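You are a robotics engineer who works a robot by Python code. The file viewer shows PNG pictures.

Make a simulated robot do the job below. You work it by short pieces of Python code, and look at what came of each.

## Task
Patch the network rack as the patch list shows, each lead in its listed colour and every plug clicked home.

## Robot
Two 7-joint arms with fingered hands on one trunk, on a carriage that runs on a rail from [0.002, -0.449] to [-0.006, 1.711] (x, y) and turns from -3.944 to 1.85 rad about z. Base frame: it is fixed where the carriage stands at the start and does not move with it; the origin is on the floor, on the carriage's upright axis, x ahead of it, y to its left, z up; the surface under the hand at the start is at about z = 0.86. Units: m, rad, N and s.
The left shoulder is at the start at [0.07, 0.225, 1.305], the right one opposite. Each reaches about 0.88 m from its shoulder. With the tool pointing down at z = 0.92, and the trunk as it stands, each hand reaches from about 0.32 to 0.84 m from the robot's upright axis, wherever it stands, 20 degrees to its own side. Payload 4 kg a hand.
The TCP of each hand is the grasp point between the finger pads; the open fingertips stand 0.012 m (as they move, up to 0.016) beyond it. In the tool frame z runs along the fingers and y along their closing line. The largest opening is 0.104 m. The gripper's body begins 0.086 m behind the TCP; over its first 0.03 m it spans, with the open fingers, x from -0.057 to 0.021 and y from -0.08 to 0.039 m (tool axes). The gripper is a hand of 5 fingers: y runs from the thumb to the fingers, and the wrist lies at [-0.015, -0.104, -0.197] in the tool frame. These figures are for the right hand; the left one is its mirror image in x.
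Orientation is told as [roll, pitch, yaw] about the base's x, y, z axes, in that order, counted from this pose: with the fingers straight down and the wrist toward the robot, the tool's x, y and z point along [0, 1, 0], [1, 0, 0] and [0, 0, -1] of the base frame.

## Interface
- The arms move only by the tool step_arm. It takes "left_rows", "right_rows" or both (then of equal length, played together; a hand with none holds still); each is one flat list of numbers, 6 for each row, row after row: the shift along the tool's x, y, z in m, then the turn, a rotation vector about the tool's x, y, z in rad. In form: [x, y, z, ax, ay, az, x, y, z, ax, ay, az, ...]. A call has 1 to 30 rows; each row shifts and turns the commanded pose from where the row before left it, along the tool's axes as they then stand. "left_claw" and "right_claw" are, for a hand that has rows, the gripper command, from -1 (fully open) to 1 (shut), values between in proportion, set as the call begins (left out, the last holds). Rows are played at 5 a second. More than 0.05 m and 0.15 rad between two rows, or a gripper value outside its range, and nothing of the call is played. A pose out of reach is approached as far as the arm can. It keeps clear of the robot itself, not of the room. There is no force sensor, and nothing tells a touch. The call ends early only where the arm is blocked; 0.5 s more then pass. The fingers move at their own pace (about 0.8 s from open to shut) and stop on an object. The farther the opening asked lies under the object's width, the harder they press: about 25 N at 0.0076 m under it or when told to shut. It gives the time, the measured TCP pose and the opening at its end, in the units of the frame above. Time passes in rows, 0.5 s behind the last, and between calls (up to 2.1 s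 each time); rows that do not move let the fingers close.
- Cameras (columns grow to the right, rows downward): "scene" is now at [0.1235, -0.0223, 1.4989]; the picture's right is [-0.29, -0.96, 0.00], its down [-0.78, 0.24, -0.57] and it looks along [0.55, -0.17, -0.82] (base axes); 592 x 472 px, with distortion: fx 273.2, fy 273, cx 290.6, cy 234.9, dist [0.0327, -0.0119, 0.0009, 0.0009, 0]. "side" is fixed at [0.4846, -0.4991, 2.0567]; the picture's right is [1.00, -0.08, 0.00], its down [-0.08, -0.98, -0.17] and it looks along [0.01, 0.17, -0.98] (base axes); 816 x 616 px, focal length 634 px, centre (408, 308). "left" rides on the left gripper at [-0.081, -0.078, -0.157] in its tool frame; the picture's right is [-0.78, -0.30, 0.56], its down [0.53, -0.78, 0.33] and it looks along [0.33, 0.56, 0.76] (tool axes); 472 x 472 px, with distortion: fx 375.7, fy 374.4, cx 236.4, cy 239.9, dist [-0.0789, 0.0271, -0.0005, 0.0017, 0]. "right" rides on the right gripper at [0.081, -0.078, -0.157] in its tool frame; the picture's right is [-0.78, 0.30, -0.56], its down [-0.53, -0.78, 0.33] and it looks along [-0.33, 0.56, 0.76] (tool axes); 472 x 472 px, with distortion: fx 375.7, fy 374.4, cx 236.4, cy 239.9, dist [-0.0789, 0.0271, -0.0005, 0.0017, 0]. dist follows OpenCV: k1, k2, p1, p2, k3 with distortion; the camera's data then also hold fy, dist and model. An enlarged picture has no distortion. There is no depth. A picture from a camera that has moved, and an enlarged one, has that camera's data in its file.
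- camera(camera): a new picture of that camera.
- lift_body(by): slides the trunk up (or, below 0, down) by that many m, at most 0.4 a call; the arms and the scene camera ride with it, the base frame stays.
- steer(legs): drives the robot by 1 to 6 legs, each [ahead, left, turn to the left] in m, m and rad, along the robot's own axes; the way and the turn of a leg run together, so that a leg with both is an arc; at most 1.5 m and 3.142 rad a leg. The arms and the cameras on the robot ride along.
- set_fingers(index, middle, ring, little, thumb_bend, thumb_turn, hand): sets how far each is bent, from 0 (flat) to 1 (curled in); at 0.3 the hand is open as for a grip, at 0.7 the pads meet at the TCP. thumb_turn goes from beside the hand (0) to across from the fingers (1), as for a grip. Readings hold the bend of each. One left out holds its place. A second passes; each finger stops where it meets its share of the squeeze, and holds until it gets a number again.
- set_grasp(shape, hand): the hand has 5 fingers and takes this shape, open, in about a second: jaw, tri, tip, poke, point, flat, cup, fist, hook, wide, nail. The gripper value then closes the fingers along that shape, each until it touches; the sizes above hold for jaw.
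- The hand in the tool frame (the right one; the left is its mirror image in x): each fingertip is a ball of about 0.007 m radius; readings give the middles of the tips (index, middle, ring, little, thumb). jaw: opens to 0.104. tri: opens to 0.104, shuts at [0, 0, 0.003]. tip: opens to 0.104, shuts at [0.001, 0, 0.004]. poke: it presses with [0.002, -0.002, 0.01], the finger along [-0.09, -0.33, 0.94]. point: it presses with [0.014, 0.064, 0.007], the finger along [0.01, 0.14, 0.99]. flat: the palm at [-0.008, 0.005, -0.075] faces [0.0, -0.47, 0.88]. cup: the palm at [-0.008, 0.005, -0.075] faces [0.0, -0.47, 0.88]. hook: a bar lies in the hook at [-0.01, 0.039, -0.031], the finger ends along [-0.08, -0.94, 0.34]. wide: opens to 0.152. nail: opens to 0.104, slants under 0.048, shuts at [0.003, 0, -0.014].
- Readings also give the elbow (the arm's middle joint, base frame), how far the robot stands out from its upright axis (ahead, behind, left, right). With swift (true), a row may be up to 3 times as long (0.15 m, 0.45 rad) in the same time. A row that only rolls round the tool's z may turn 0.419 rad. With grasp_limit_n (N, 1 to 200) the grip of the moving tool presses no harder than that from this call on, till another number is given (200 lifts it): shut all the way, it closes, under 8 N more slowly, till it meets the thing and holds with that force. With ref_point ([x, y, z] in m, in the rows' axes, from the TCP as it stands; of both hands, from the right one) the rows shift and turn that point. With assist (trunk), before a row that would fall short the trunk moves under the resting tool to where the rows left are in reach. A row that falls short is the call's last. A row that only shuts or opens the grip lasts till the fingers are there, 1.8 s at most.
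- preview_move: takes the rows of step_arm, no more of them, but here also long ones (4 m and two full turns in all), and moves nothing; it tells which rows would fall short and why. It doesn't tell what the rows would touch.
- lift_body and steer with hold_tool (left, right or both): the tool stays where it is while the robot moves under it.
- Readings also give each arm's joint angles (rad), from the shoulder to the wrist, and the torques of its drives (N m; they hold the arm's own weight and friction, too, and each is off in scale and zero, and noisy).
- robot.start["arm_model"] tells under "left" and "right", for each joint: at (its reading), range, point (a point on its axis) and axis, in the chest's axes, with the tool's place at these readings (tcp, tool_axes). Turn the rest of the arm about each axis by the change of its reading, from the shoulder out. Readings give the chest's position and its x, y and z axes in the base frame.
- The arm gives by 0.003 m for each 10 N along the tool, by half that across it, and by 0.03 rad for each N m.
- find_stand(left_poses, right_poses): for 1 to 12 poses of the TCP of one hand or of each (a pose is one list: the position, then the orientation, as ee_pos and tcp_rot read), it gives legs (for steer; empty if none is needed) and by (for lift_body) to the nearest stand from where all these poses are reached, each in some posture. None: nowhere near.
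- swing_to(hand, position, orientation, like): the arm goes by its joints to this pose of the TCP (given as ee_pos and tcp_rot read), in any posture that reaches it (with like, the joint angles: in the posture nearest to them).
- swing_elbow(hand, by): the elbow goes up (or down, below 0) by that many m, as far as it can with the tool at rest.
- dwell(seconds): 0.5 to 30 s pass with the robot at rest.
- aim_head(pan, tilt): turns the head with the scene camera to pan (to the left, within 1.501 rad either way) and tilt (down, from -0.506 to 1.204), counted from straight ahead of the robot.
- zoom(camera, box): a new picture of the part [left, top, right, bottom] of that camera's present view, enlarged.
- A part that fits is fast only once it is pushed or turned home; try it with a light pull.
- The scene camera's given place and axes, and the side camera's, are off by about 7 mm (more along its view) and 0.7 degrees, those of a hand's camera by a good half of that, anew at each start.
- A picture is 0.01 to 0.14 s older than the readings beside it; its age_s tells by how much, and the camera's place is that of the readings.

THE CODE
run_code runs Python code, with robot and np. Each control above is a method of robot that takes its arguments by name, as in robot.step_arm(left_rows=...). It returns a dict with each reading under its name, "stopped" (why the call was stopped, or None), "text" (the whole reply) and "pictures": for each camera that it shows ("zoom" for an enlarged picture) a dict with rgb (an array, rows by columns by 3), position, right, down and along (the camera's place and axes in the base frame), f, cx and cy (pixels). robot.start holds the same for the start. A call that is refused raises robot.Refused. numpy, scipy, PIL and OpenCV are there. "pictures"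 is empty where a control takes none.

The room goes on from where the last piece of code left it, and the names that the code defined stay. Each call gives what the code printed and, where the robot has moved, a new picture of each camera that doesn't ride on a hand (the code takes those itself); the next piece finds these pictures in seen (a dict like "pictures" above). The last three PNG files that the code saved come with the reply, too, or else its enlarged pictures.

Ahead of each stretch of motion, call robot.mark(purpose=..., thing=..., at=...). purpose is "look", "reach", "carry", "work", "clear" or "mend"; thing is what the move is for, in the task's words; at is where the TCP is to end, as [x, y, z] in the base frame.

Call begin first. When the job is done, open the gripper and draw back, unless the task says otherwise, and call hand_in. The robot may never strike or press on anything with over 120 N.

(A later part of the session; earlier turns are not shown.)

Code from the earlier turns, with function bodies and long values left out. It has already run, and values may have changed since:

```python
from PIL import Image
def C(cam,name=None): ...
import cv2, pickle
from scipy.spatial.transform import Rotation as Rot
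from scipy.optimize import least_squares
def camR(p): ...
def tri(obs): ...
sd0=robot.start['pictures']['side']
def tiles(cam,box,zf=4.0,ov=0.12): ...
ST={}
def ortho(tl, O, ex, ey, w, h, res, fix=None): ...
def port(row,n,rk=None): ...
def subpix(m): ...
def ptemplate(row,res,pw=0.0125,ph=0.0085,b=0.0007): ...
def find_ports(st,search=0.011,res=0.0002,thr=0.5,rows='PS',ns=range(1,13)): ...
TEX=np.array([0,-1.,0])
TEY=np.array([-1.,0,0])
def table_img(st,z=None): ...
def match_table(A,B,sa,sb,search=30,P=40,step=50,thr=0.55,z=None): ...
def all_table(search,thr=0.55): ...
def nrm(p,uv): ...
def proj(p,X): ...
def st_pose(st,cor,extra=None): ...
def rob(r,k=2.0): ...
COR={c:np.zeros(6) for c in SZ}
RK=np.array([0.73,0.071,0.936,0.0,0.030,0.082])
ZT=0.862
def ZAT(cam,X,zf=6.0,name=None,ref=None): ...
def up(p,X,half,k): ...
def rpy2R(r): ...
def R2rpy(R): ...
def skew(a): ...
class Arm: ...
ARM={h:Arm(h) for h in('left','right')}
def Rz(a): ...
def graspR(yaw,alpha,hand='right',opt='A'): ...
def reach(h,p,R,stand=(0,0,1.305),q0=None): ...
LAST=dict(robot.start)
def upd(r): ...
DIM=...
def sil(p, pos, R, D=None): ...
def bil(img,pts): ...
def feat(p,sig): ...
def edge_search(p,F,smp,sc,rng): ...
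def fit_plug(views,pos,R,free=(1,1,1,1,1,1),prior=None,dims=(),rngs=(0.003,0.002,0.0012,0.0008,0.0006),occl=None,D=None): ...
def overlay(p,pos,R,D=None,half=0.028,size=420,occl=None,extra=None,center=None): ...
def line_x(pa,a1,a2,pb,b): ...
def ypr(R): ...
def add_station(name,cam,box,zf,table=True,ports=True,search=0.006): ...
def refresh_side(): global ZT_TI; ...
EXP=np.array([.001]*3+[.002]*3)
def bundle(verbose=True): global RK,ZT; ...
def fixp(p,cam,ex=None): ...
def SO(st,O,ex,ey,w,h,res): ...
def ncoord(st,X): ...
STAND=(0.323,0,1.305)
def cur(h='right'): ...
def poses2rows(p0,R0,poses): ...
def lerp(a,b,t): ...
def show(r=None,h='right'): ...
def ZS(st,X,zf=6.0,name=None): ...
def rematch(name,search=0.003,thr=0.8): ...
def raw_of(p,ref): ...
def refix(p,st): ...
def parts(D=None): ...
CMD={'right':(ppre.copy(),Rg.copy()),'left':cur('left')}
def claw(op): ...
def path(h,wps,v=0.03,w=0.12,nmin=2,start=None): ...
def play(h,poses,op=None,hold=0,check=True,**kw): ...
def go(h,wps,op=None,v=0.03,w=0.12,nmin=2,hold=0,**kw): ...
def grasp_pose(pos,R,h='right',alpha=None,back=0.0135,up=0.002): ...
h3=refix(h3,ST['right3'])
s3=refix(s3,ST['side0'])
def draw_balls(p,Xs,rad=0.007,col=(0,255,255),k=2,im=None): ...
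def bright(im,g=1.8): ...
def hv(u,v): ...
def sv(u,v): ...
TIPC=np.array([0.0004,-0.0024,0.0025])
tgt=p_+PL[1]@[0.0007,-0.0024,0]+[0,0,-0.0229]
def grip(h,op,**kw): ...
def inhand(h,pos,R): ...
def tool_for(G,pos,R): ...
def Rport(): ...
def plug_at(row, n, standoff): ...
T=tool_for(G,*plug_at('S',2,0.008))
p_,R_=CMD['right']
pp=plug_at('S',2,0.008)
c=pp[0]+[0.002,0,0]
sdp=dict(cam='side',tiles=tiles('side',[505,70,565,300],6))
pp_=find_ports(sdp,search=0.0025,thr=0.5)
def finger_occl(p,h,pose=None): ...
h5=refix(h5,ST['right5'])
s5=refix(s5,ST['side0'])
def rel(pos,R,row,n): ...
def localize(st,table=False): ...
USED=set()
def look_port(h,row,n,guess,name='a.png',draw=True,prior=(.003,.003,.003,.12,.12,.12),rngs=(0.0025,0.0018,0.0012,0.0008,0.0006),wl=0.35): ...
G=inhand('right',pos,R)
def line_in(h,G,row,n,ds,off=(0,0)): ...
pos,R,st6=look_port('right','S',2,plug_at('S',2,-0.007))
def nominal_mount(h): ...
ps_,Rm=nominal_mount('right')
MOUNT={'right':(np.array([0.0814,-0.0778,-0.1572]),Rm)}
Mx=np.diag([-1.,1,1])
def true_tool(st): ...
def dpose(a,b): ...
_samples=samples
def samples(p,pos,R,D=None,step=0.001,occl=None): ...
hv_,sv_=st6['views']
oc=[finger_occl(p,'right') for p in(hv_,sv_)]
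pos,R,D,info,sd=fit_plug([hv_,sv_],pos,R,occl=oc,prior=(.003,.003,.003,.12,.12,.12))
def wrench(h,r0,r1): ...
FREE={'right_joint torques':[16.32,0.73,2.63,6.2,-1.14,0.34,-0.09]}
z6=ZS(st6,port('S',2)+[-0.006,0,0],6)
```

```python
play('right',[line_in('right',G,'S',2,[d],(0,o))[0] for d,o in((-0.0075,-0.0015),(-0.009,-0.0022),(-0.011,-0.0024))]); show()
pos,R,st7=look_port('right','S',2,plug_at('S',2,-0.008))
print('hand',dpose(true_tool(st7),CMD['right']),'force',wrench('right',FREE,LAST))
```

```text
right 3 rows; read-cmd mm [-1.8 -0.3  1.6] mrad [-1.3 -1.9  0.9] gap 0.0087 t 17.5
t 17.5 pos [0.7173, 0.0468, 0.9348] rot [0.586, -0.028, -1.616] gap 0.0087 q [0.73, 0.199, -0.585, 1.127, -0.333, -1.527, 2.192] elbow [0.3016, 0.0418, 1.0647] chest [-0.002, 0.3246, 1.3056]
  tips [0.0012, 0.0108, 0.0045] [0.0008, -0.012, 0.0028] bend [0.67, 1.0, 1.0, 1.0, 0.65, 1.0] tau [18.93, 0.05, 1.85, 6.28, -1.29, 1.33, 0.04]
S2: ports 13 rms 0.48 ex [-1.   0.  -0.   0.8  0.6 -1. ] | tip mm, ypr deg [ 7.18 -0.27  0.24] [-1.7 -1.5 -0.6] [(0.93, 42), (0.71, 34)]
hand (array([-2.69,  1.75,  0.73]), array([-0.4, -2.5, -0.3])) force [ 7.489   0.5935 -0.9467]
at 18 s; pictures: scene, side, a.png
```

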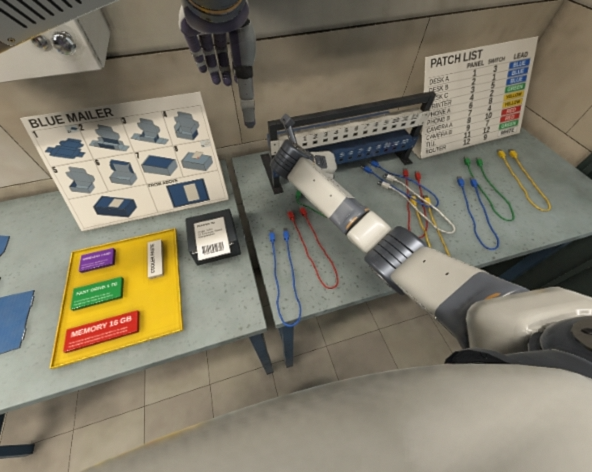

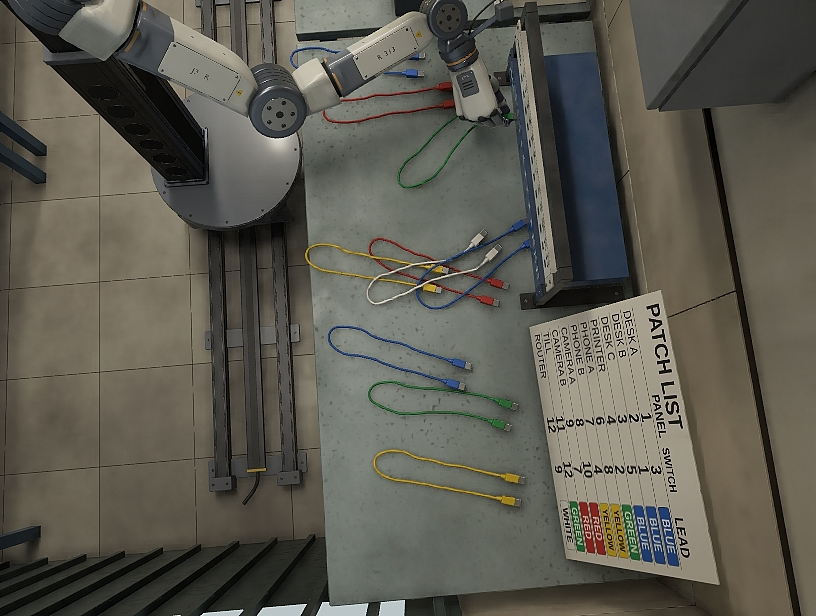

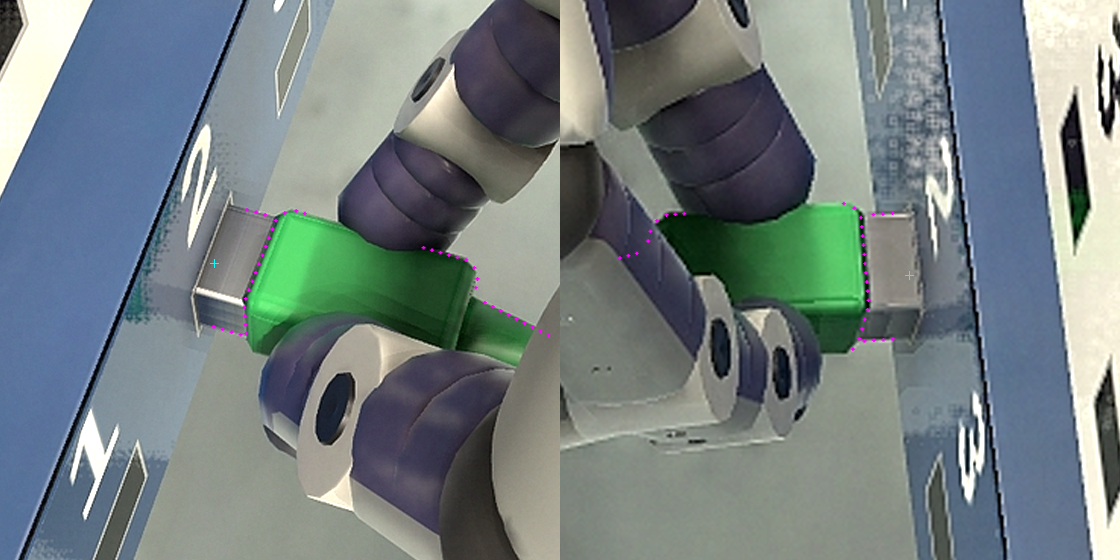

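```python
play('right',[line_in('right',G,'S',2,[d],(-0.0005,o))[0] for d,o in((-0.0135,-0.002),(-0.016,-0.002),(-0.018,-0.0022))]); show()
pos,R,st8=look_port('right','S',2,plug_at('S',2,-0.012))
print('hand',dpose(true_tool(st8),CMD['right']),'force',wrench('right',FREE,LAST))
```

```text
right 3 rows; read-cmd mm [-6.5 -0.   2.1] mrad [-0.1  2.  -0.2] gap 0.009 t 18.4
t 18.4 pos [0.7196, 0.0466, 0.9355] rot [0.582, -0.027, -1.617] gap 0.009 q [0.745, 0.194, -0.581, 1.101, -0.332, -1.52, 2.187] elbow [0.3084, 0.0439, 1.0701] chest [-0.0032, 0.3246, 1.3051]
  tips [0.0012, 0.0108, 0.0045] [0.0007, -0.0106, 0.0017] bend [0.67, 1.0, 1.0, 1.0, 0.65, 1.0] tau [20.89, 0.08, 2.45, 6.65, -1.58, 2.45, 0.23]
S2: ports 10 rms 0.54 ex [ 0.6  0.8 -0.   0.6 -1.1  1.9] | tip mm, ypr deg [12.9   1.28 -2.98] [ 3.9  6.1 11.1] [(0.84, 32), (0.77, 22)]
hand (array([-6.51,  0.96,  1.82]), array([-0.6,  0.8, -1.9])) force [14.0809  0.009  -1.6173]
at 18 s; pictures: scene, side, a.png
```

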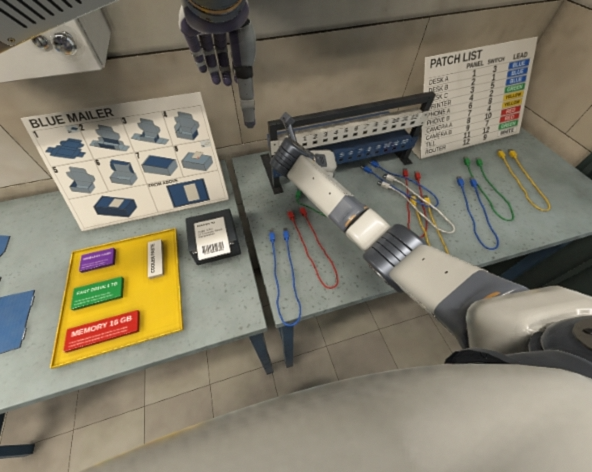

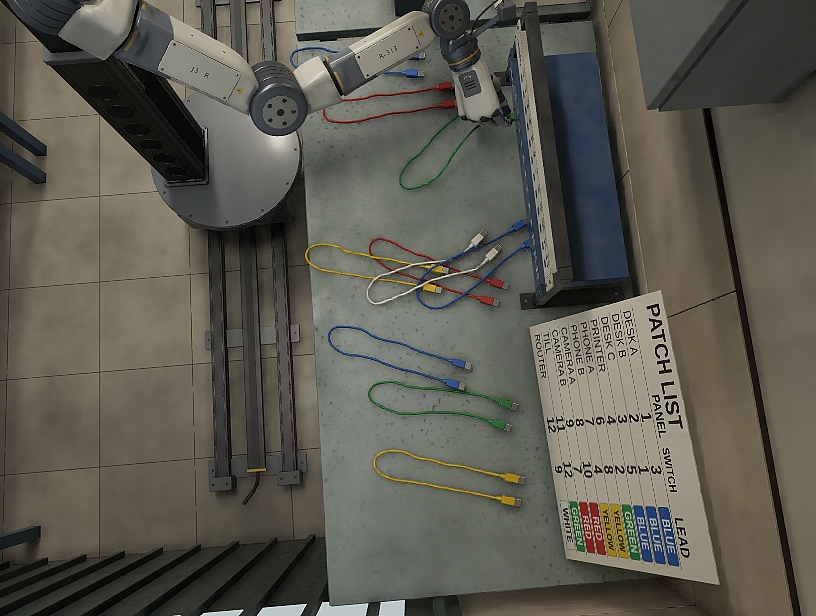

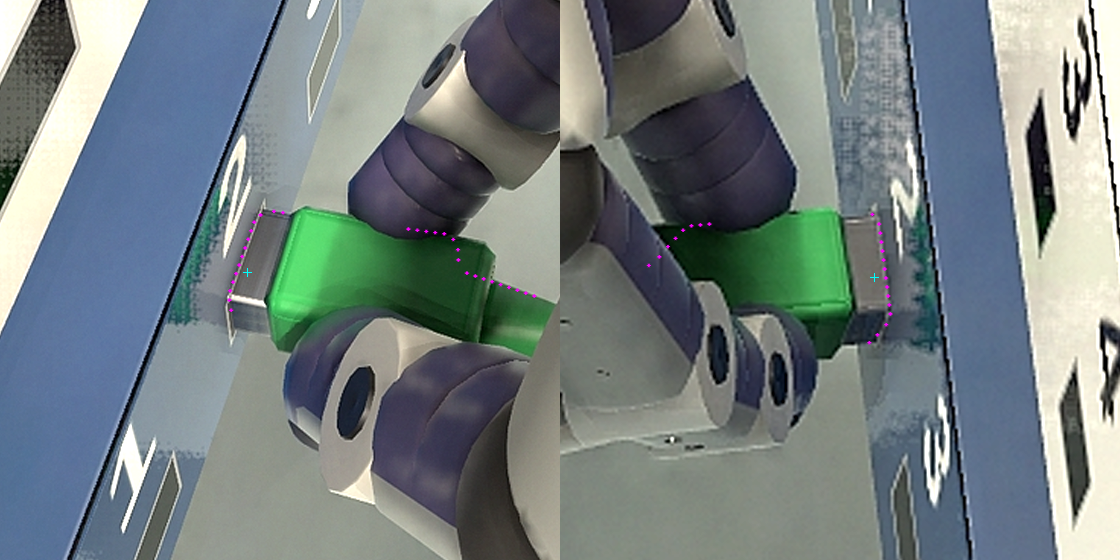

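```python
def depth_scan(views,row,n,ds,oc=None):
    Fs=[feat(p,max(0.6,0.00012*p['f']/np.linalg.norm(port(row,n)-p['position']))) for p in views]; sc_=[]
    for d in ds:
        pos,R=plug_at(row,n,-d); t=0
        for i,(p,F) in enumerate(zip(views,Fs)):
            smp,sc=samples(p,pos,R,occl=oc[i] if oc else None); smp=[s for s in smp if s[0]!='nose']
            if len(smp)<3: continue
            q=np.array([s[5] for s in smp]);N=np.array([s[4] for s in smp])
            a=bil(F,(q+N*sc*0.0005)[None])[0];b=bil(F,(q-N*sc*0.0005)[None])[0]
            dd=a-b; t+=np.minimum(np.sqrt((dd[:,:3]**2).sum(1)+(p.get('wl',0.35)*dd[:,3])**2),0.4).mean()
        sc_.append(t)
    return ds[int(np.argmax(sc_))],np.array(sc_)
hv_,sv_=st8['views']; oc=[finger_occl(p,'right') for p in(hv_,sv_)]
d,s_=depth_scan([hv_,sv_],'S',2,np.arange(0.003,0.0135,0.0005),oc); print(d,s_)
pos,R,D,info,sd=fit_plug([hv_,sv_],*plug_at('S',2,-d),occl=oc,prior=(.002,.001,.001,.05,.05,.05),rngs=(0.0012,0.0008,0.0006)); print(rel(pos,R,'S',2),info)
Image.fromarray(np.hstack([overlay(p,pos,R,size=560,half=0.025,occl=o) for p,o in zip((hv_,sv_),oc)])).save('a.png')
```

```text
0.009000000000000001 [0.1509 0.159  0.1498 0.1539 0.1477 0.1487 0.1429 0.1498 0.1527 0.1709 0.1745 0.294  0.4028 0.3984 0.1972 0.1715 0.1606 0.1548 0.1628 0.1788 0.223 ]
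(array([ 8.99,  0.46, -0.2 ]), array([ 2.7,  0.9, -0.4])) [(0.87, 31), (0.7, 20)]
at 18 s; pictures: a.png
```

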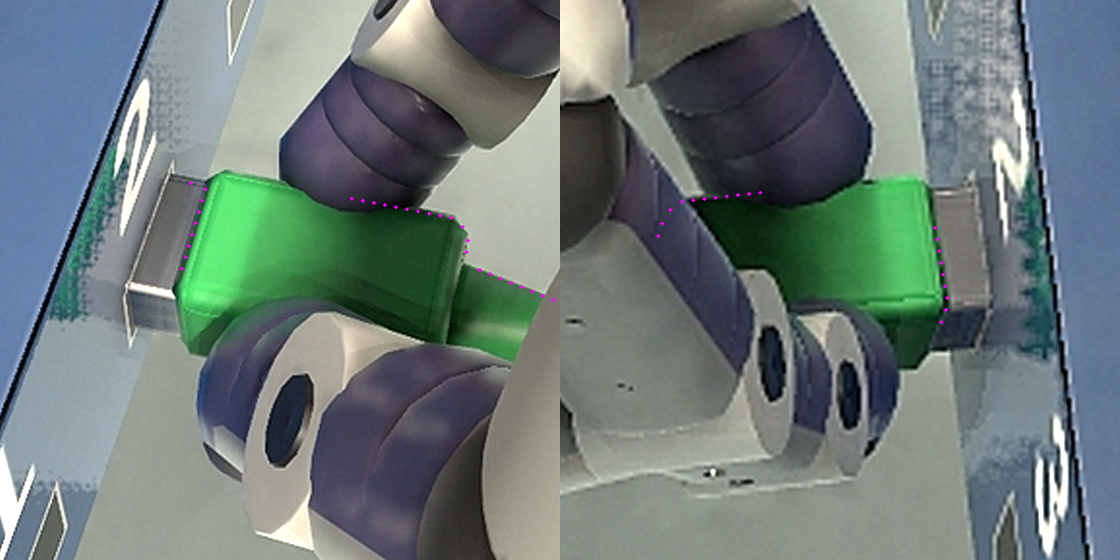

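```python
def look_in(h,row,n,name='a.png',wl=0.35,draw=True):
    pos,R,st=look_port(h,row,n,plug_at(row,n,-0.010),draw=False,rngs=(0.001,),wl=wl)
    vw=list(st['views']); oc=[finger_occl(p,h) for p in vw]
    d,s_=depth_scan(vw,row,n,np.arange(0.001,0.0135,0.0004),oc)
    pos,R,D,info,sd=fit_plug(vw,*plug_at(row,n,-d),occl=oc,prior=(.002,.001,.001,.05,.05,.05),rngs=(0.0012,0.0008,0.0006))
    print('  => depth scan',round(d*1e3,1),'fit',*rel(pos,R,row,n),info,'hand',*dpose(true_tool(st),CMD[h]),'force',np.round(wrench(h,FREE,LAST),1))
    if draw: Image.fromarray(np.hstack([overlay(p,pos,R,size=520,half=0.028,occl=o) for p,o in zip(vw,oc)])).save(name)
    return pos,R,st
play('right',[line_in('right',G,'S',2,[d],(0.0003,o))[0] for d,o in((-0.020,-0.0027),(-0.022,-0.003))]); show()
pos,R,st9=look_in('right','S',2)
```

```text
right 2 rows; read-cmd mm [-5.2 -1.5  2.6] mrad [-0.1  2.  -2.2] gap 0.009 t 19.1
t 19.1 pos [0.7249, 0.0459, 0.9352] rot [0.582, -0.027, -1.619] gap 0.009 q [0.756, 0.185, -0.583, 1.073, -0.333, -1.506, 2.19] elbow [0.3135, 0.047, 1.0704] chest [-0.0036, 0.3245, 1.3051]
  tips [0.0012, 0.0108, 0.0045] [0.0007, -0.0106, 0.0017] bend [0.67, 1.0, 1.0, 1.0, 0.65, 1.0] tau [21.43, 0.1, 2.43, 6.78, -1.65, 2.59, 0.25]
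S2: ports 10 rms 0.66 ex [-0.   0.9 -0.1  1.8 -0.9 -1.9] | tip mm, ypr deg [10.29 -0.69 -1.74] [-0.3  2.3  2. ] [(0.43, 28), (0.42, 19)]
  => depth scan 12.6 fit [12.86  0.52 -0.64] [2.2 0.2 0.3] [(0.77, 30), (0.7, 20)] hand [-6.65  0.48  1.98] [-1.   0.3 -2.3] force [15.1 -0.1 -1.5]
at 19 s; pictures: scene, side, a.png
```

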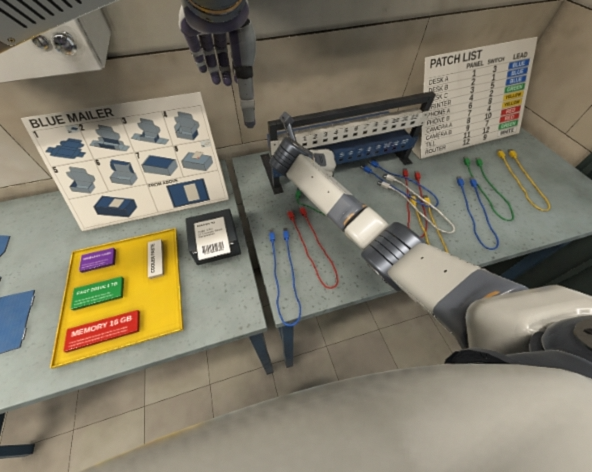

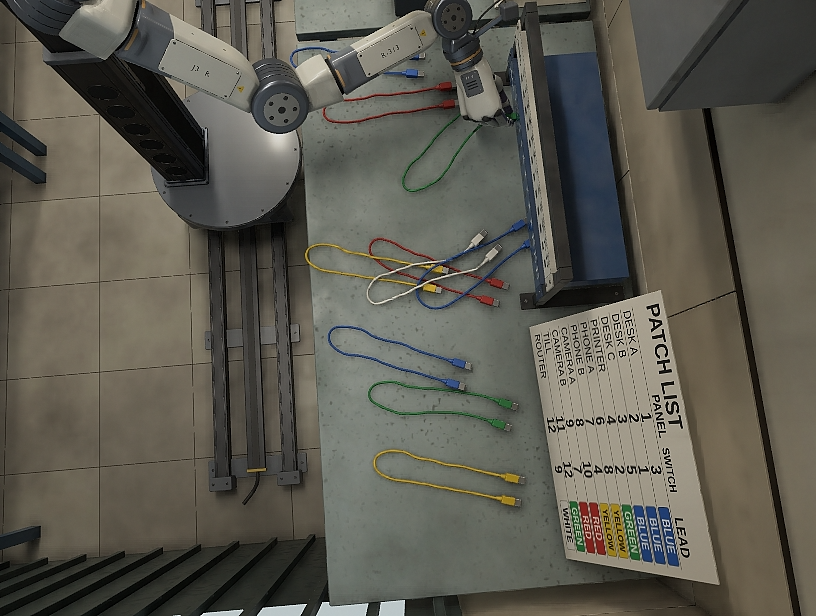

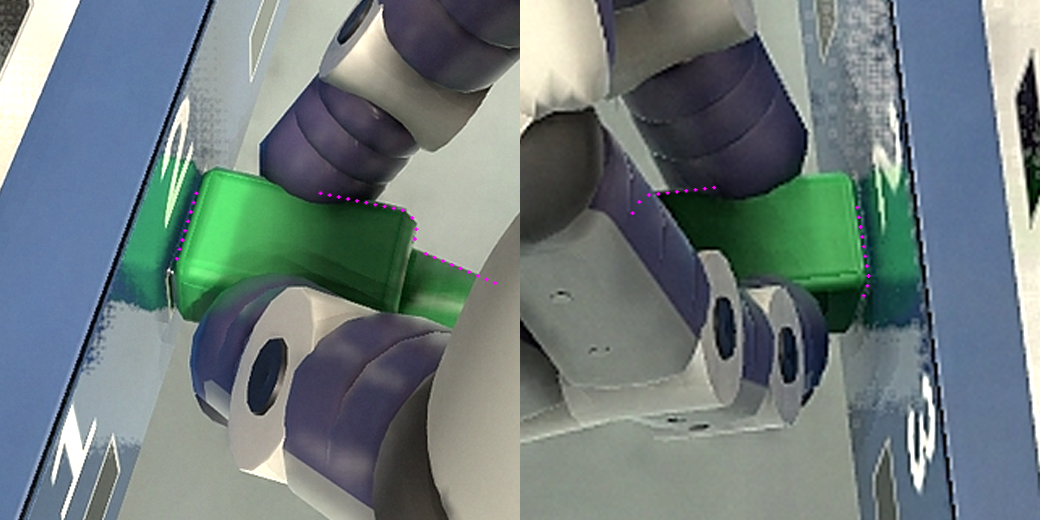

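```python
play('right',line_in('right',G,'S',2,[-0.024],(0.0005,-0.003)))
pos,R,st10=look_in('right','S',2,draw=False)
play('right',[line_in('right',G,'S',2,[d],(0.0005,o))[0] for d,o in((-0.018,-0.0018),(-0.013,-0.0005),(-0.0095,0.0005))]); show()
pos,R,st11=look_in('right','S',2)
```

```text
right 1 rows; read-cmd mm [-8.   0.2  2.7] mrad [-0.1  2.  -5.2] gap 0.009 t 19.8
S2: ports 0 rms None ex [0. 0. 0. 0. 0. 0.] | tip mm, ypr deg [ 9.34 -1.89 -1.9 ] [-4.2  0.8 -0.3] [(0.4, 30), (0.47, 19)]
  => depth scan 13.0 fit [13.61  0.83 -1.35] [ 1.  -0.5 -0.3] [(0.74, 31), (0.83, 18)] hand [-6.46  1.52  1.51] [-0.6  2.9 -3.2] force [18.1  0.3 -1.4]
right 3 rows; read-cmd mm [ 2.5  0.9 -0. ] mrad [ 1.6 -4.1  1.9] gap 0.0091 t 20.9
t 20.9 pos [0.7201, 0.0485, 0.9361] rot [0.588, -0.025, -1.615] gap 0.0091 q [0.735, 0.197, -0.576, 1.124, -0.339, -1.524, 2.187] elbow [0.3063, 0.0453, 1.0676] chest [0.0012, 0.3258, 1.305]
  tips [0.0016, 0.0105, 0.0038] [0.0013, -0.0124, 0.0022] bend [0.67, 1.0, 1.0, 1.0, 0.65, 1.0] tau [16.15, 0.64, 1.89, 6.5, -1.07, -0.65, -0.19]
S2: ports 12 rms 0.51 ex [-0.  -0.3  1.5  0.  -1.   0.7] | tip mm, ypr deg [10.4  -0.02  0.43] [-0.1 -1.9 -1.9] [(0.29, 49), (0.32, 37)]
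  => depth scan 13.0 fit [12.9   0.09 -0.01] [0.1 0.2 0.5] [(0.73, 48), (0.68, 40)] hand [ 3.99  0.72 -1.07] [ 0.7 -5.   1.5] force [-5.8  0.7  2.7]
at 21 s; pictures: scene, side, a.png
```

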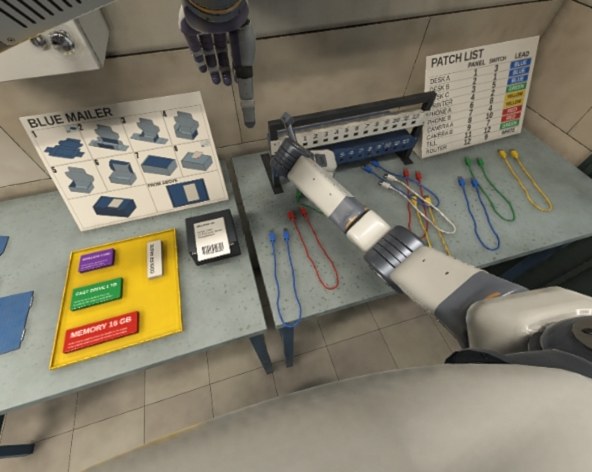

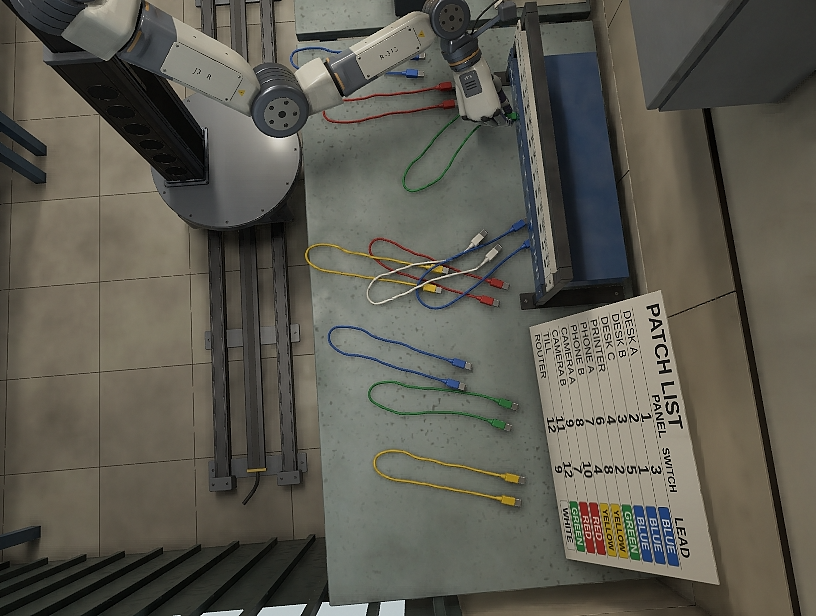

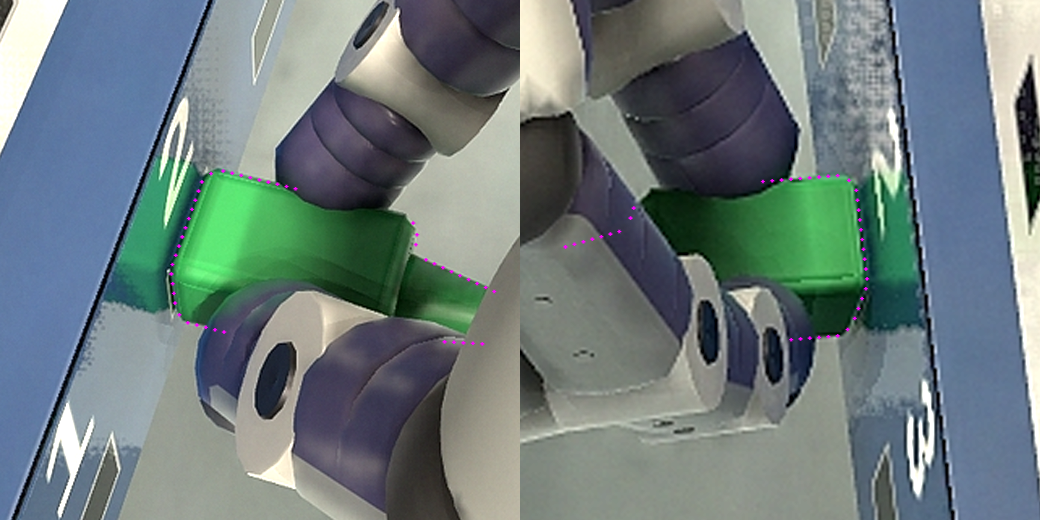

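```python
USED.add(('S',2))
def topview(name='a.png',box=(0.80,0.26,0.62,0.48),res=0.0006,z=None,zf=3.0,marks=None,g=1.25):
    x1,y1,w,h=box; z=ZT+0.011 if z is None else z
    cs=np.array([[x1,y1,z],[x1,y1-w,z],[x1-h,y1,z],[x1-h,y1-w,z]]); uv=proj(fixp(sd0,'side'),cs)
    st=dict(cam='side',tiles=tiles('side',[uv[:,0].min(),uv[:,1].min(),uv[:,0].max(),uv[:,1].max()],zf))
    im=bright(SO(st,[x1,y1,z],TEX,TEY,w,h,res),g)
    for y in np.arange(np.ceil((y1-w)/0.05)*0.05,y1,0.05):
        i=int((y1-y)/res); cv2.line(im,(i,im.shape[0]-10),(i,im.shape[0]),(255,255,0)); cv2.putText(im,f'{y:.2f}',(i-18,im.shape[0]-14),0,0.4,(255,255,0))
    for x in np.arange(np.ceil((x1-h)/0.05)*0.05,x1,0.05):
        j=int((x1-x)/res); cv2.line(im,(0,j),(10,j),(255,255,0)); cv2.putText(im,f'{x:.2f}',(12,j+4),0,0.4,(255,255,0))
    Image.fromarray(im).save(name)
    global TV
    TV=lambda i,j: np.array([x1-j*res,y1-i*res,ZT+0.006])
    return im
topview(); Image.fromarray(bright(C('right')['rgb'],1.4)).save('b.png')
```

```text
at 21 s; pictures: a.png, b.png
```

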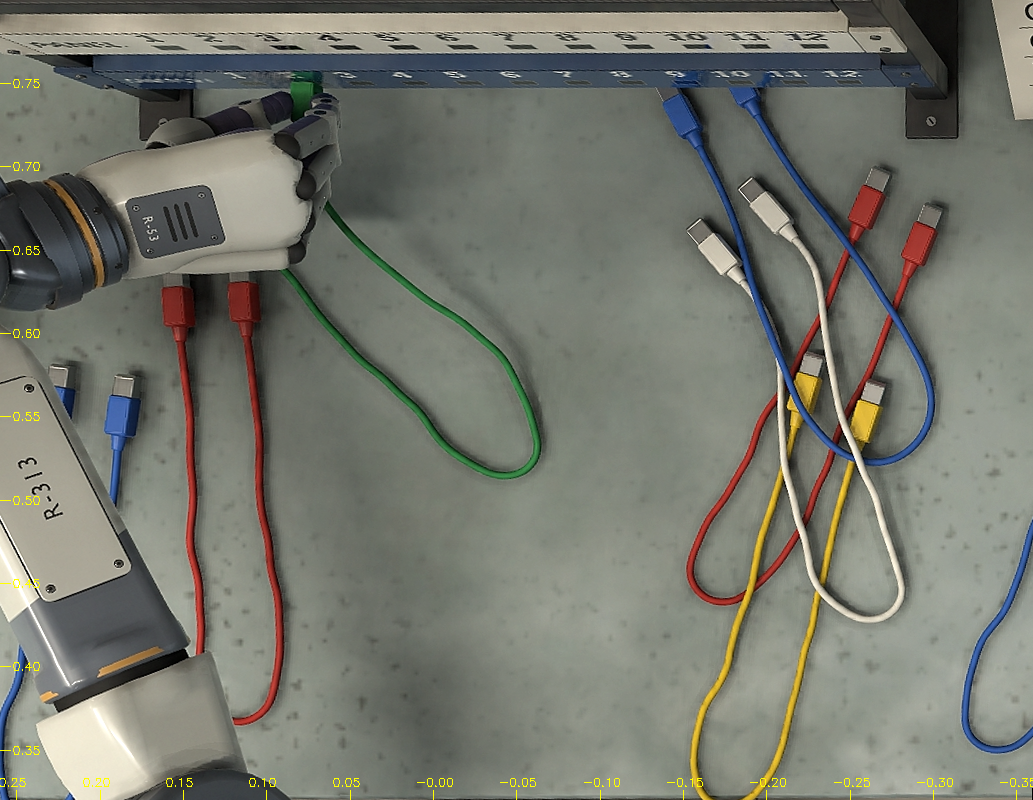

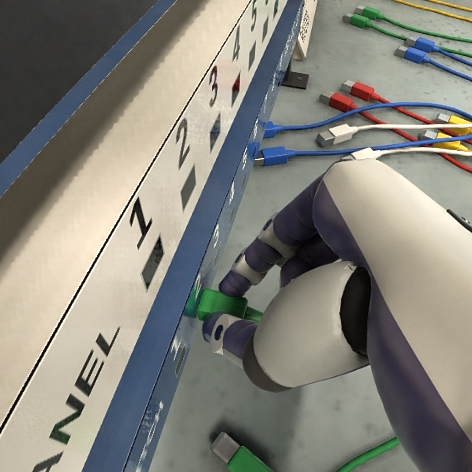

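```python
c=port('S',2)+[-0.028,0,0.02]
hz=ZS(st11,c,2.0); sz=ZAT('side',c,6,ref=sd0)
def draw_plug(im,p,pos,R,k,col=(255,0,255)):
    for key,(uv,h,r) in sil(p,pos,R).items():
        if key=='nose': continue
        cv2.polylines(im,[np.int32(((uv+.5)*k-.5)*16)],True,col,1,cv2.LINE_AA,4)
a=cv2.resize(bright(hz['rgb'],1.6),None,fx=2,fy=2,interpolation=cv2.INTER_CUBIC); b=cv2.resize(bright(sz['rgb'],1.8),None,fx=3,fy=3,interpolation=cv2.INTER_CUBIC)
for row,n in(('S',1),('S',3),('P',1),('P',2),('P',3)):
    draw_plug(a,hz,*plug_at(row,n,-0.0129),2); draw_plug(b,sz,*plug_at(row,n,-0.0129),3)
Image.fromarray(a).save('a.png'); Image.fromarray(b[424:1424,724:1724]).save('b.png')
```

```text
at 21 s; pictures: a.png, b.png
```

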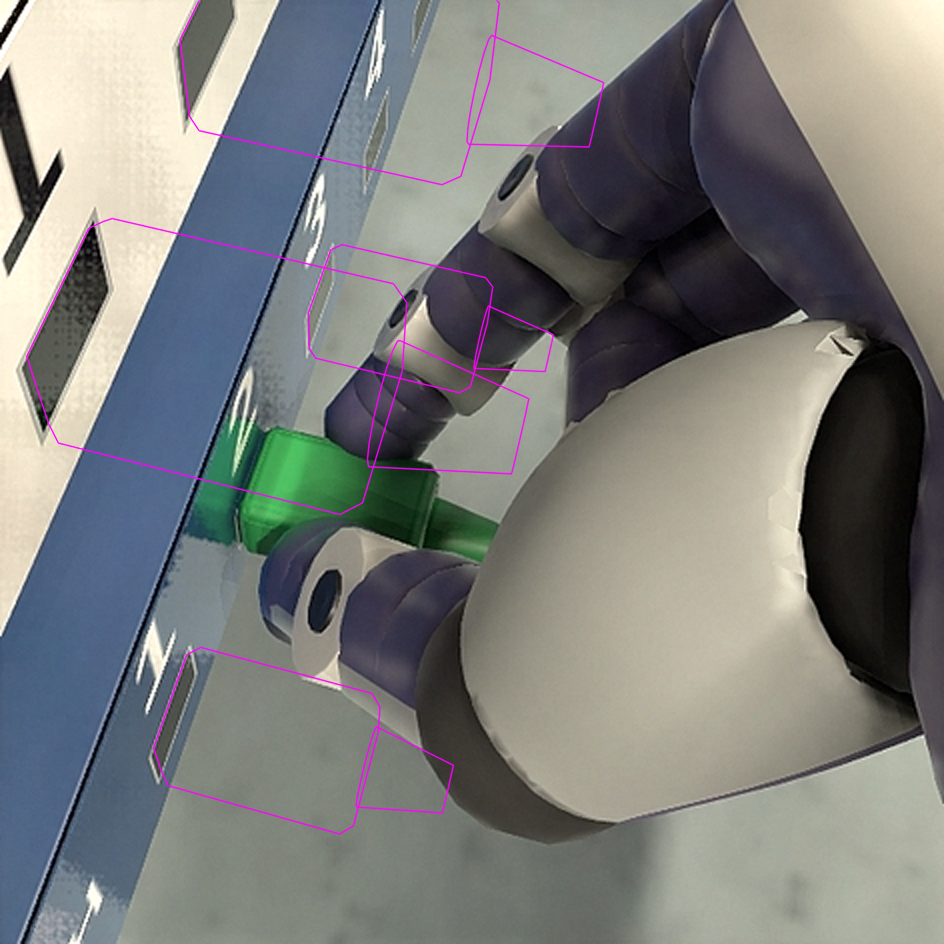

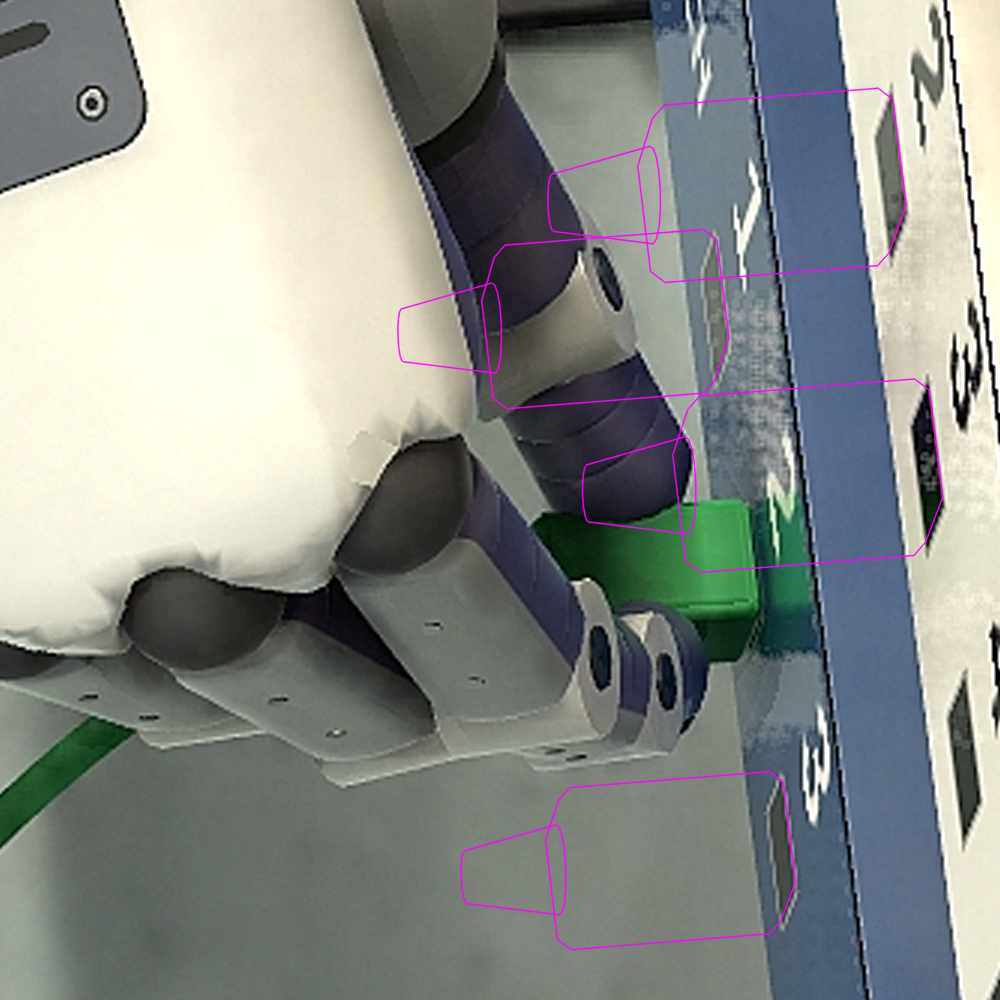

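```python
def sv2(u,v): return ((u+724+.5)/3-.5,(v+424+.5)/3-.5)
Tt=true_tool(st11)
for nme,a_,b_ in(('DIP',(403,308),(667,680)),('PIP',(516,180),(600,657)),('IP',(324,601),(609,281))):
    X,e=tri([(hz,hv(*a_)),(sz,sv2(*b_))]); print(nme,np.round(Tt[1].T@(X-Tt[0])*1e3,1),np.round(e,4))
for nme,a_,b_ in(('midDIP',(714,327),(177,257)),):
    X,e=tri([(h3,hv(*a_)),(s3,sv(*b_))]); T3=true_tool(ST['right3']); print(nme,np.round(T3[1].T@(X-T3[0])*1e3,1),np.round(e,4))
print(LAST['right_fingertips'])
def scene_station():
    full=C('scene'); st=dict(cam='scene',tiles=[full],full=full); st['tiles']=tiles('scene',[280,115,430,180],5)
    st['ports']={k:v for k,v in find_ports(st,search=0.004,thr=0.85).items() if k not in USED}
    if len(st['ports'])>=4: localize(st)
    return st
def fit_table(g,yaw,views,name='a.png',wl=0.35,prior=(.005,.005,.0015,.06,.08,.2),rngs=(0.003,0.002,0.0012,0.0008,0.0006),occl=None,R0=None):
    for p in views: p['wl']=wl
    pos,R,D,info,sd=fit_plug(views,np.array(g),Rz(yaw) if R0 is None else R0,prior=prior,rngs=rngs,occl=occl)
    print('plug',pos,'h',round((pos[2]-ZT)*1e3,1),'ypr',np.round(np.degrees(ypr(R)),1),info)
    Image.fromarray(np.hstack([overlay(p,pos,R,size=400,occl=occl[i] if occl else None) for i,p in enumerate(views)])).save(name)
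    return pos,R
scs=scene_station()
g=TV(675,99)
PL=fit_table(g,0.48,[ZAT('side',g,ref=sd0),ZS(scs,g),ZS(st11,g)])
```

```text
DIP [  9.8  20.7 -10.1] [0.0002 0.0002]
PIP [ 12.6  29.  -33.7] [0.0002 0.0002]
IP [  9.9 -21.3 -17.5] [0.0001 0.0001]
midDIP [ -1.9   3.8 -32.3] [0.0003 0.0003]
[[0.0016, 0.0105, 0.0038], [-0.0095, -0.0026, -0.0586], [-0.0254, -0.0035, -0.0658], [-0.0373, -0.0045, -0.0702], [0.0013, -0.0124, 0.0022]]
plug [ 0.7419 -0.1426  0.8671] h 6.0 ypr [27.9  0.3 -0.5] [(0.88, 109), (0.7, 110), (0.79, 95)]
at 21 s; pictures: a.png
```

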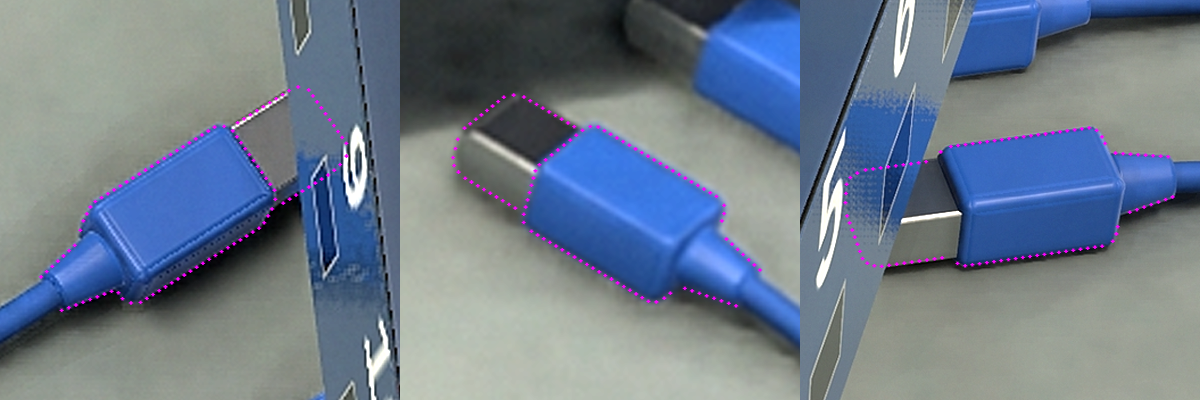

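```python
def hand_spheres(h,op):
    e=max(0,(op+0.002-0.0105)/2)
    S=[((0.001,0.0115+e,0.004),0.0065),((0.002,0.0205+e*.8,-0.010),0.0095),((0.003,0.025+e*.65,-0.022),0.009),((0.004,0.029+e*.5,-0.034),0.011),((0.008,0.026+e*.25,-0.056),0.0105),((0.012,0.022,-0.078),0.0125),
       ((0.001,-0.0135-e,0.003),0.008),((0.001,-0.0213-e*.85,-0.0175),0.011),((0.001,-0.026-e*.7,-0.032),0.010),((0.001,-0.031-e*.5,-0.046),0.013),((0.003,-0.035-e*.25,-0.075),0.02),
       ((-0.009,0.022,-0.036),0.011),((-0.010,0.002,-0.040),0.010),((-0.028,0.02,-0.041),0.011),((-0.027,0.0,-0.046),0.010),((-0.043,0.016,-0.05),0.0105),((-0.04,-0.002,-0.053),0.010),
       ((-0.04,0.01,-0.092),0.018),((-0.015,0.015,-0.09),0.02),((0.004,0.005,-0.10),0.02),((-0.015,-0.03,-0.12),0.04),((-0.015,-0.07,-0.15),0.042),((-0.015,-0.104,-0.197),0.05),((0.086,-0.086,-0.168),0.026)]
    X=np.array([s[0] for s in S])*([1,1,1] if h=='right' else [-1,1,1]); return X,np.array([s[1] for s in S])
def boxd(X,lo,hi):
    d=np.maximum(np.array(lo)-X,X-np.array(hi)); return np.linalg.norm(np.maximum(d,0),axis=1)+np.minimum(d.max(1),0)
def clearance(h,poses,op,skip=(),extra=()):
    X0,rad=hand_spheres(h,op); out={}
    zs=RK[2]; yl=RK[1]; xf=RK[0]
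    B={'switch':([xf,yl-0.43,zs-0.0155],[0.92,yl+0.09,zs+0.029]),'panel':([xf,yl-0.43,zs+RK[5]-0.0155],[0.80,yl+0.09,zs+RK[5]+0.029]),'bar':([xf-0.001,yl-0.42,1.068],[0.765,yl+0.095,1.10]),
       'postL':([xf,yl+0.07,ZT],[0.765,yl+0.095,1.1]),'postR':([xf,yl-0.39,ZT],[0.765,yl-0.36,1.1]),'footL':([0.712,0.135,ZT],[0.8,0.175,ZT+0.004]),'footR':([0.712,-0.322,ZT],[0.8,-0.286,ZT+0.004]),
       'sign':([0.727,-0.70,ZT],[0.9,-0.345,1.12]),'table':([0.3,-0.8,0.5],[0.95,0.27,ZT]),'box':([0.58,0.28,ZT],[0.72,0.42,0.92])}
    for (row,n) in USED:
        if (row,n) in skip: continue
        c=port(row,n); B[f'{row}{n}']=(c+[-0.024,-0.007,-0.006],c+[0,0.007,0.006]); B[f'{row}{n}b']=(c+[-0.034,-0.004,-0.004],c+[-0.024,0.004,0.004])
    for i,(p,R) in enumerate(poses):
        X=X0@R.T+p
        for k,(lo,hi) in B.items():
            d=boxd(X,lo,hi)-rad; j=d.argmin()
            if k not in out or d[j]<out[k][0]: out[k]=(d[j],i,j)
        for m,(pp,RR) in enumerate(extra):
            d=boxd((X-pp)@RR,[-0.024,-0.007,-0.006],[0.013,0.007,0.006])-rad; j=d.argmin(); k=f'plug{m}'
            if k not in out or d[j]<out[k][0]: out[k]=(d[j],i,j)
    return {k:(round(float(v[0])*1e3,1),int(v[1]),int(v[2])) for k,v in sorted(out.items(),key=lambda a:a[1][0]) if v[0]<0.012}
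def preview(h,poses):
    t=robot.preview_move(**{h+'_rows':poses2rows(*CMD[h],poses[:30])})['text']; print(len(poses),'rows:',t.split('\n')[0])
for a_ in (35,42,45):
    g_=grasp_pose(*PL,alpha=np.radians(a_),back=0.0145,up=0.002); print(a_,clearance('right',[g_],0.024),reach('right',*g_,STAND,LAST['right_joint angles'])[1:3])
ALPHA=np.radians(42)
g_=grasp_pose(*PL,back=0.0145,up=0.002)
N0=line_in('right',G,'S',2,[-0.0129],(0.0003,-0.0002))[0]
def leave(T,d=0.03): return (T[0]+np.array([-0.6,0,0.8])*d,T[1])
def above(T,d=0.03,k=0.6):
    u=T[1][:,2]*[1,1,0]; u/=np.linalg.norm(u); return (T[0]-u*d*k+[0,0,d],T[1])
mid=lerp(leave(N0),above(g_,0.04),0.5); mid=(mid[0]+[-0.02,0,0.015],mid[1])
ps=[N0,N0]+path('right',[leave(N0),mid,above(g_,0.035,0.9),g_],start=N0)
print(clearance('right',ps,0.024,skip=[('S',2)])); preview('right',ps)
```

```text
35 {'table': (-0.0, 0, 6), 'switch': (4.4, 0, 3)} (np.float64(2.837313445477708e-16), np.float64(0.8610149205070133))
42 {'table': (0.1, 0, 6), 'switch': (8.2, 0, 3)} (np.float64(1.1093415051818554e-16), np.float64(0.8755269162116461))
45 {'table': (0.1, 0, 6), 'switch': (10.0, 0, 3)} (np.float64(3.822540353398423e-16), np.float64(0.8741678755352815))
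{'table': (0.1, 15, 6), 'switch': (4.9, 0, 6)}
16 rows: every row is in reach
at 21 s; pictures: scene, side
```

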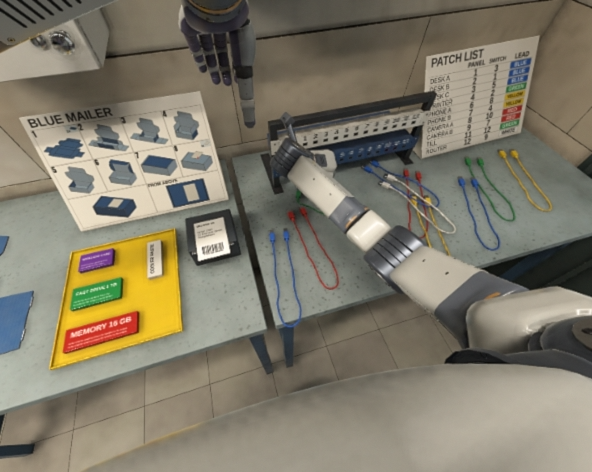

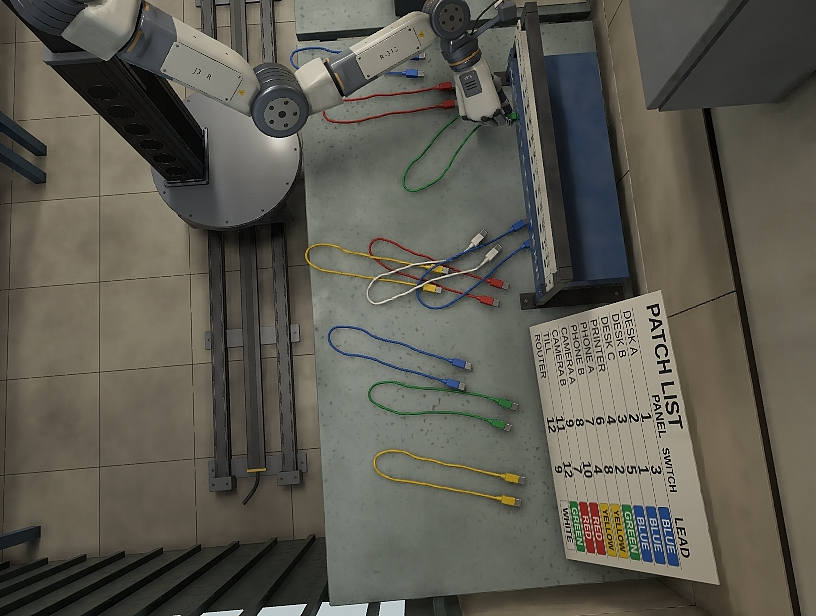

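```python
ALPHA=np.radians(35)
def r3(p): return [float(a) for a in np.round(p,3)]
def release(h,N,thing,op=0.02,d=0.028):
    L=leave(N,d); robot.mark(purpose='clear',thing=thing,at=r3(L[0]))
    play(h,[N,N,lerp(N,L,0.2),lerp(N,L,0.6),L],op=op,check=False)
def at_plug(h,PLg,name='a.png',wl=0.35,back=0.0138,up=0.002):
    full=C(h); st=dict(cam=h,tiles=[full],full=full); c=PLg[0]+PLg[1]@[-0.008,0,0]
    hv_=ZS(st,c,3.2); sv_=ZAT('side',c,6,ref=sd0); hv_['wl']=sv_['wl']=wl
    oc=[finger_occl(p,h) for p in(hv_,sv_)]
    # plug in the hand camera alone (its height known from the table), as seen from the hand
    pos,R,D,info,sd=fit_plug([hv_],*PLg,occl=oc[:1],prior=(.003,.003,.0007,.03,.03,.08))
    T=true_tool(st); m=np.array([1 if h=='right' else -1,1,1]); c_=T[0]+T[1]@(TIPC*m)
    print('pinch centre in plug frame mm',np.round(R.T@(c_-pos)*1e3,1),'yaw diff deg',round(np.degrees(ypr(R)[0]-ypr(PLg[1])[0]),1),'moved',np.round((pos-PLg[0])*1e3,1),info,'hand',*dpose(T,CMD[h]))
    Image.fromarray(np.hstack([overlay(p,*q,size=520,half=0.034,occl=o) for p,o,q in zip((hv_,sv_),oc,((pos,R),PLg))])).save(name)
    return pos,R,st
release('right',N0,'green plug in switch port 2',op=0.024)
g_=grasp_pose(*PL,back=0.0138,up=0.002)
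robot.mark(purpose='reach',thing='plug of the blue lead',at=r3(g_[0]))
mid=lerp(CMD['right'],above(g_,0.04),0.5); mid=(mid[0]+[-0.012,0,0.012],mid[1])
ps=path('right',[mid,above(g_,0.03,0.9),g_]); print(clearance('right',ps,0.024))
play('right',ps); show()
_=at_plug('right',PL)
_=topview('b.png')
```

```text
right 5 rows; read-cmd mm [-0.2 -0.7 -0. ] mrad [-1.3 -1.9 -1.1] gap 0.0255 t 22.5
{'table': (-0.0, 11, 6), 'switch': (4.1, 11, 3)}
right 12 rows; read-cmd mm [0.6 0.8 2.3] mrad [0.9 2.6 0.5] gap 0.0256 t 25.3
t 25.3 pos [0.7299, -0.1512, 0.8732] rot [0.609, 0.002, -1.084] gap 0.0256 q [0.658, 0.593, -0.475, 0.88, 0.286, -0.646, 1.487] elbow [0.2597, -0.084, 1.091] chest [-0.0005, 0.326, 1.3072]
  tips [-0.0004, 0.0184, 0.0037] [0.0005, -0.0208, 0.0027] bend [0.6, 0.93, 0.95, 0.96, 0.6, 1.0] tau [15.27, 7.14, 3.22, 5.46, -0.59, 0.7, -0.06]
pinch centre in plug frame mm [-14.    1.4   3.7] yaw diff deg -0.1 moved [ 1.9 -0.6 -0.3] [(0.93, 114)] hand [1.07 0.57 1.34] [ 1.6  1.1 -1.1]
at 25 s; pictures: scene, side, a.png, b.png
```

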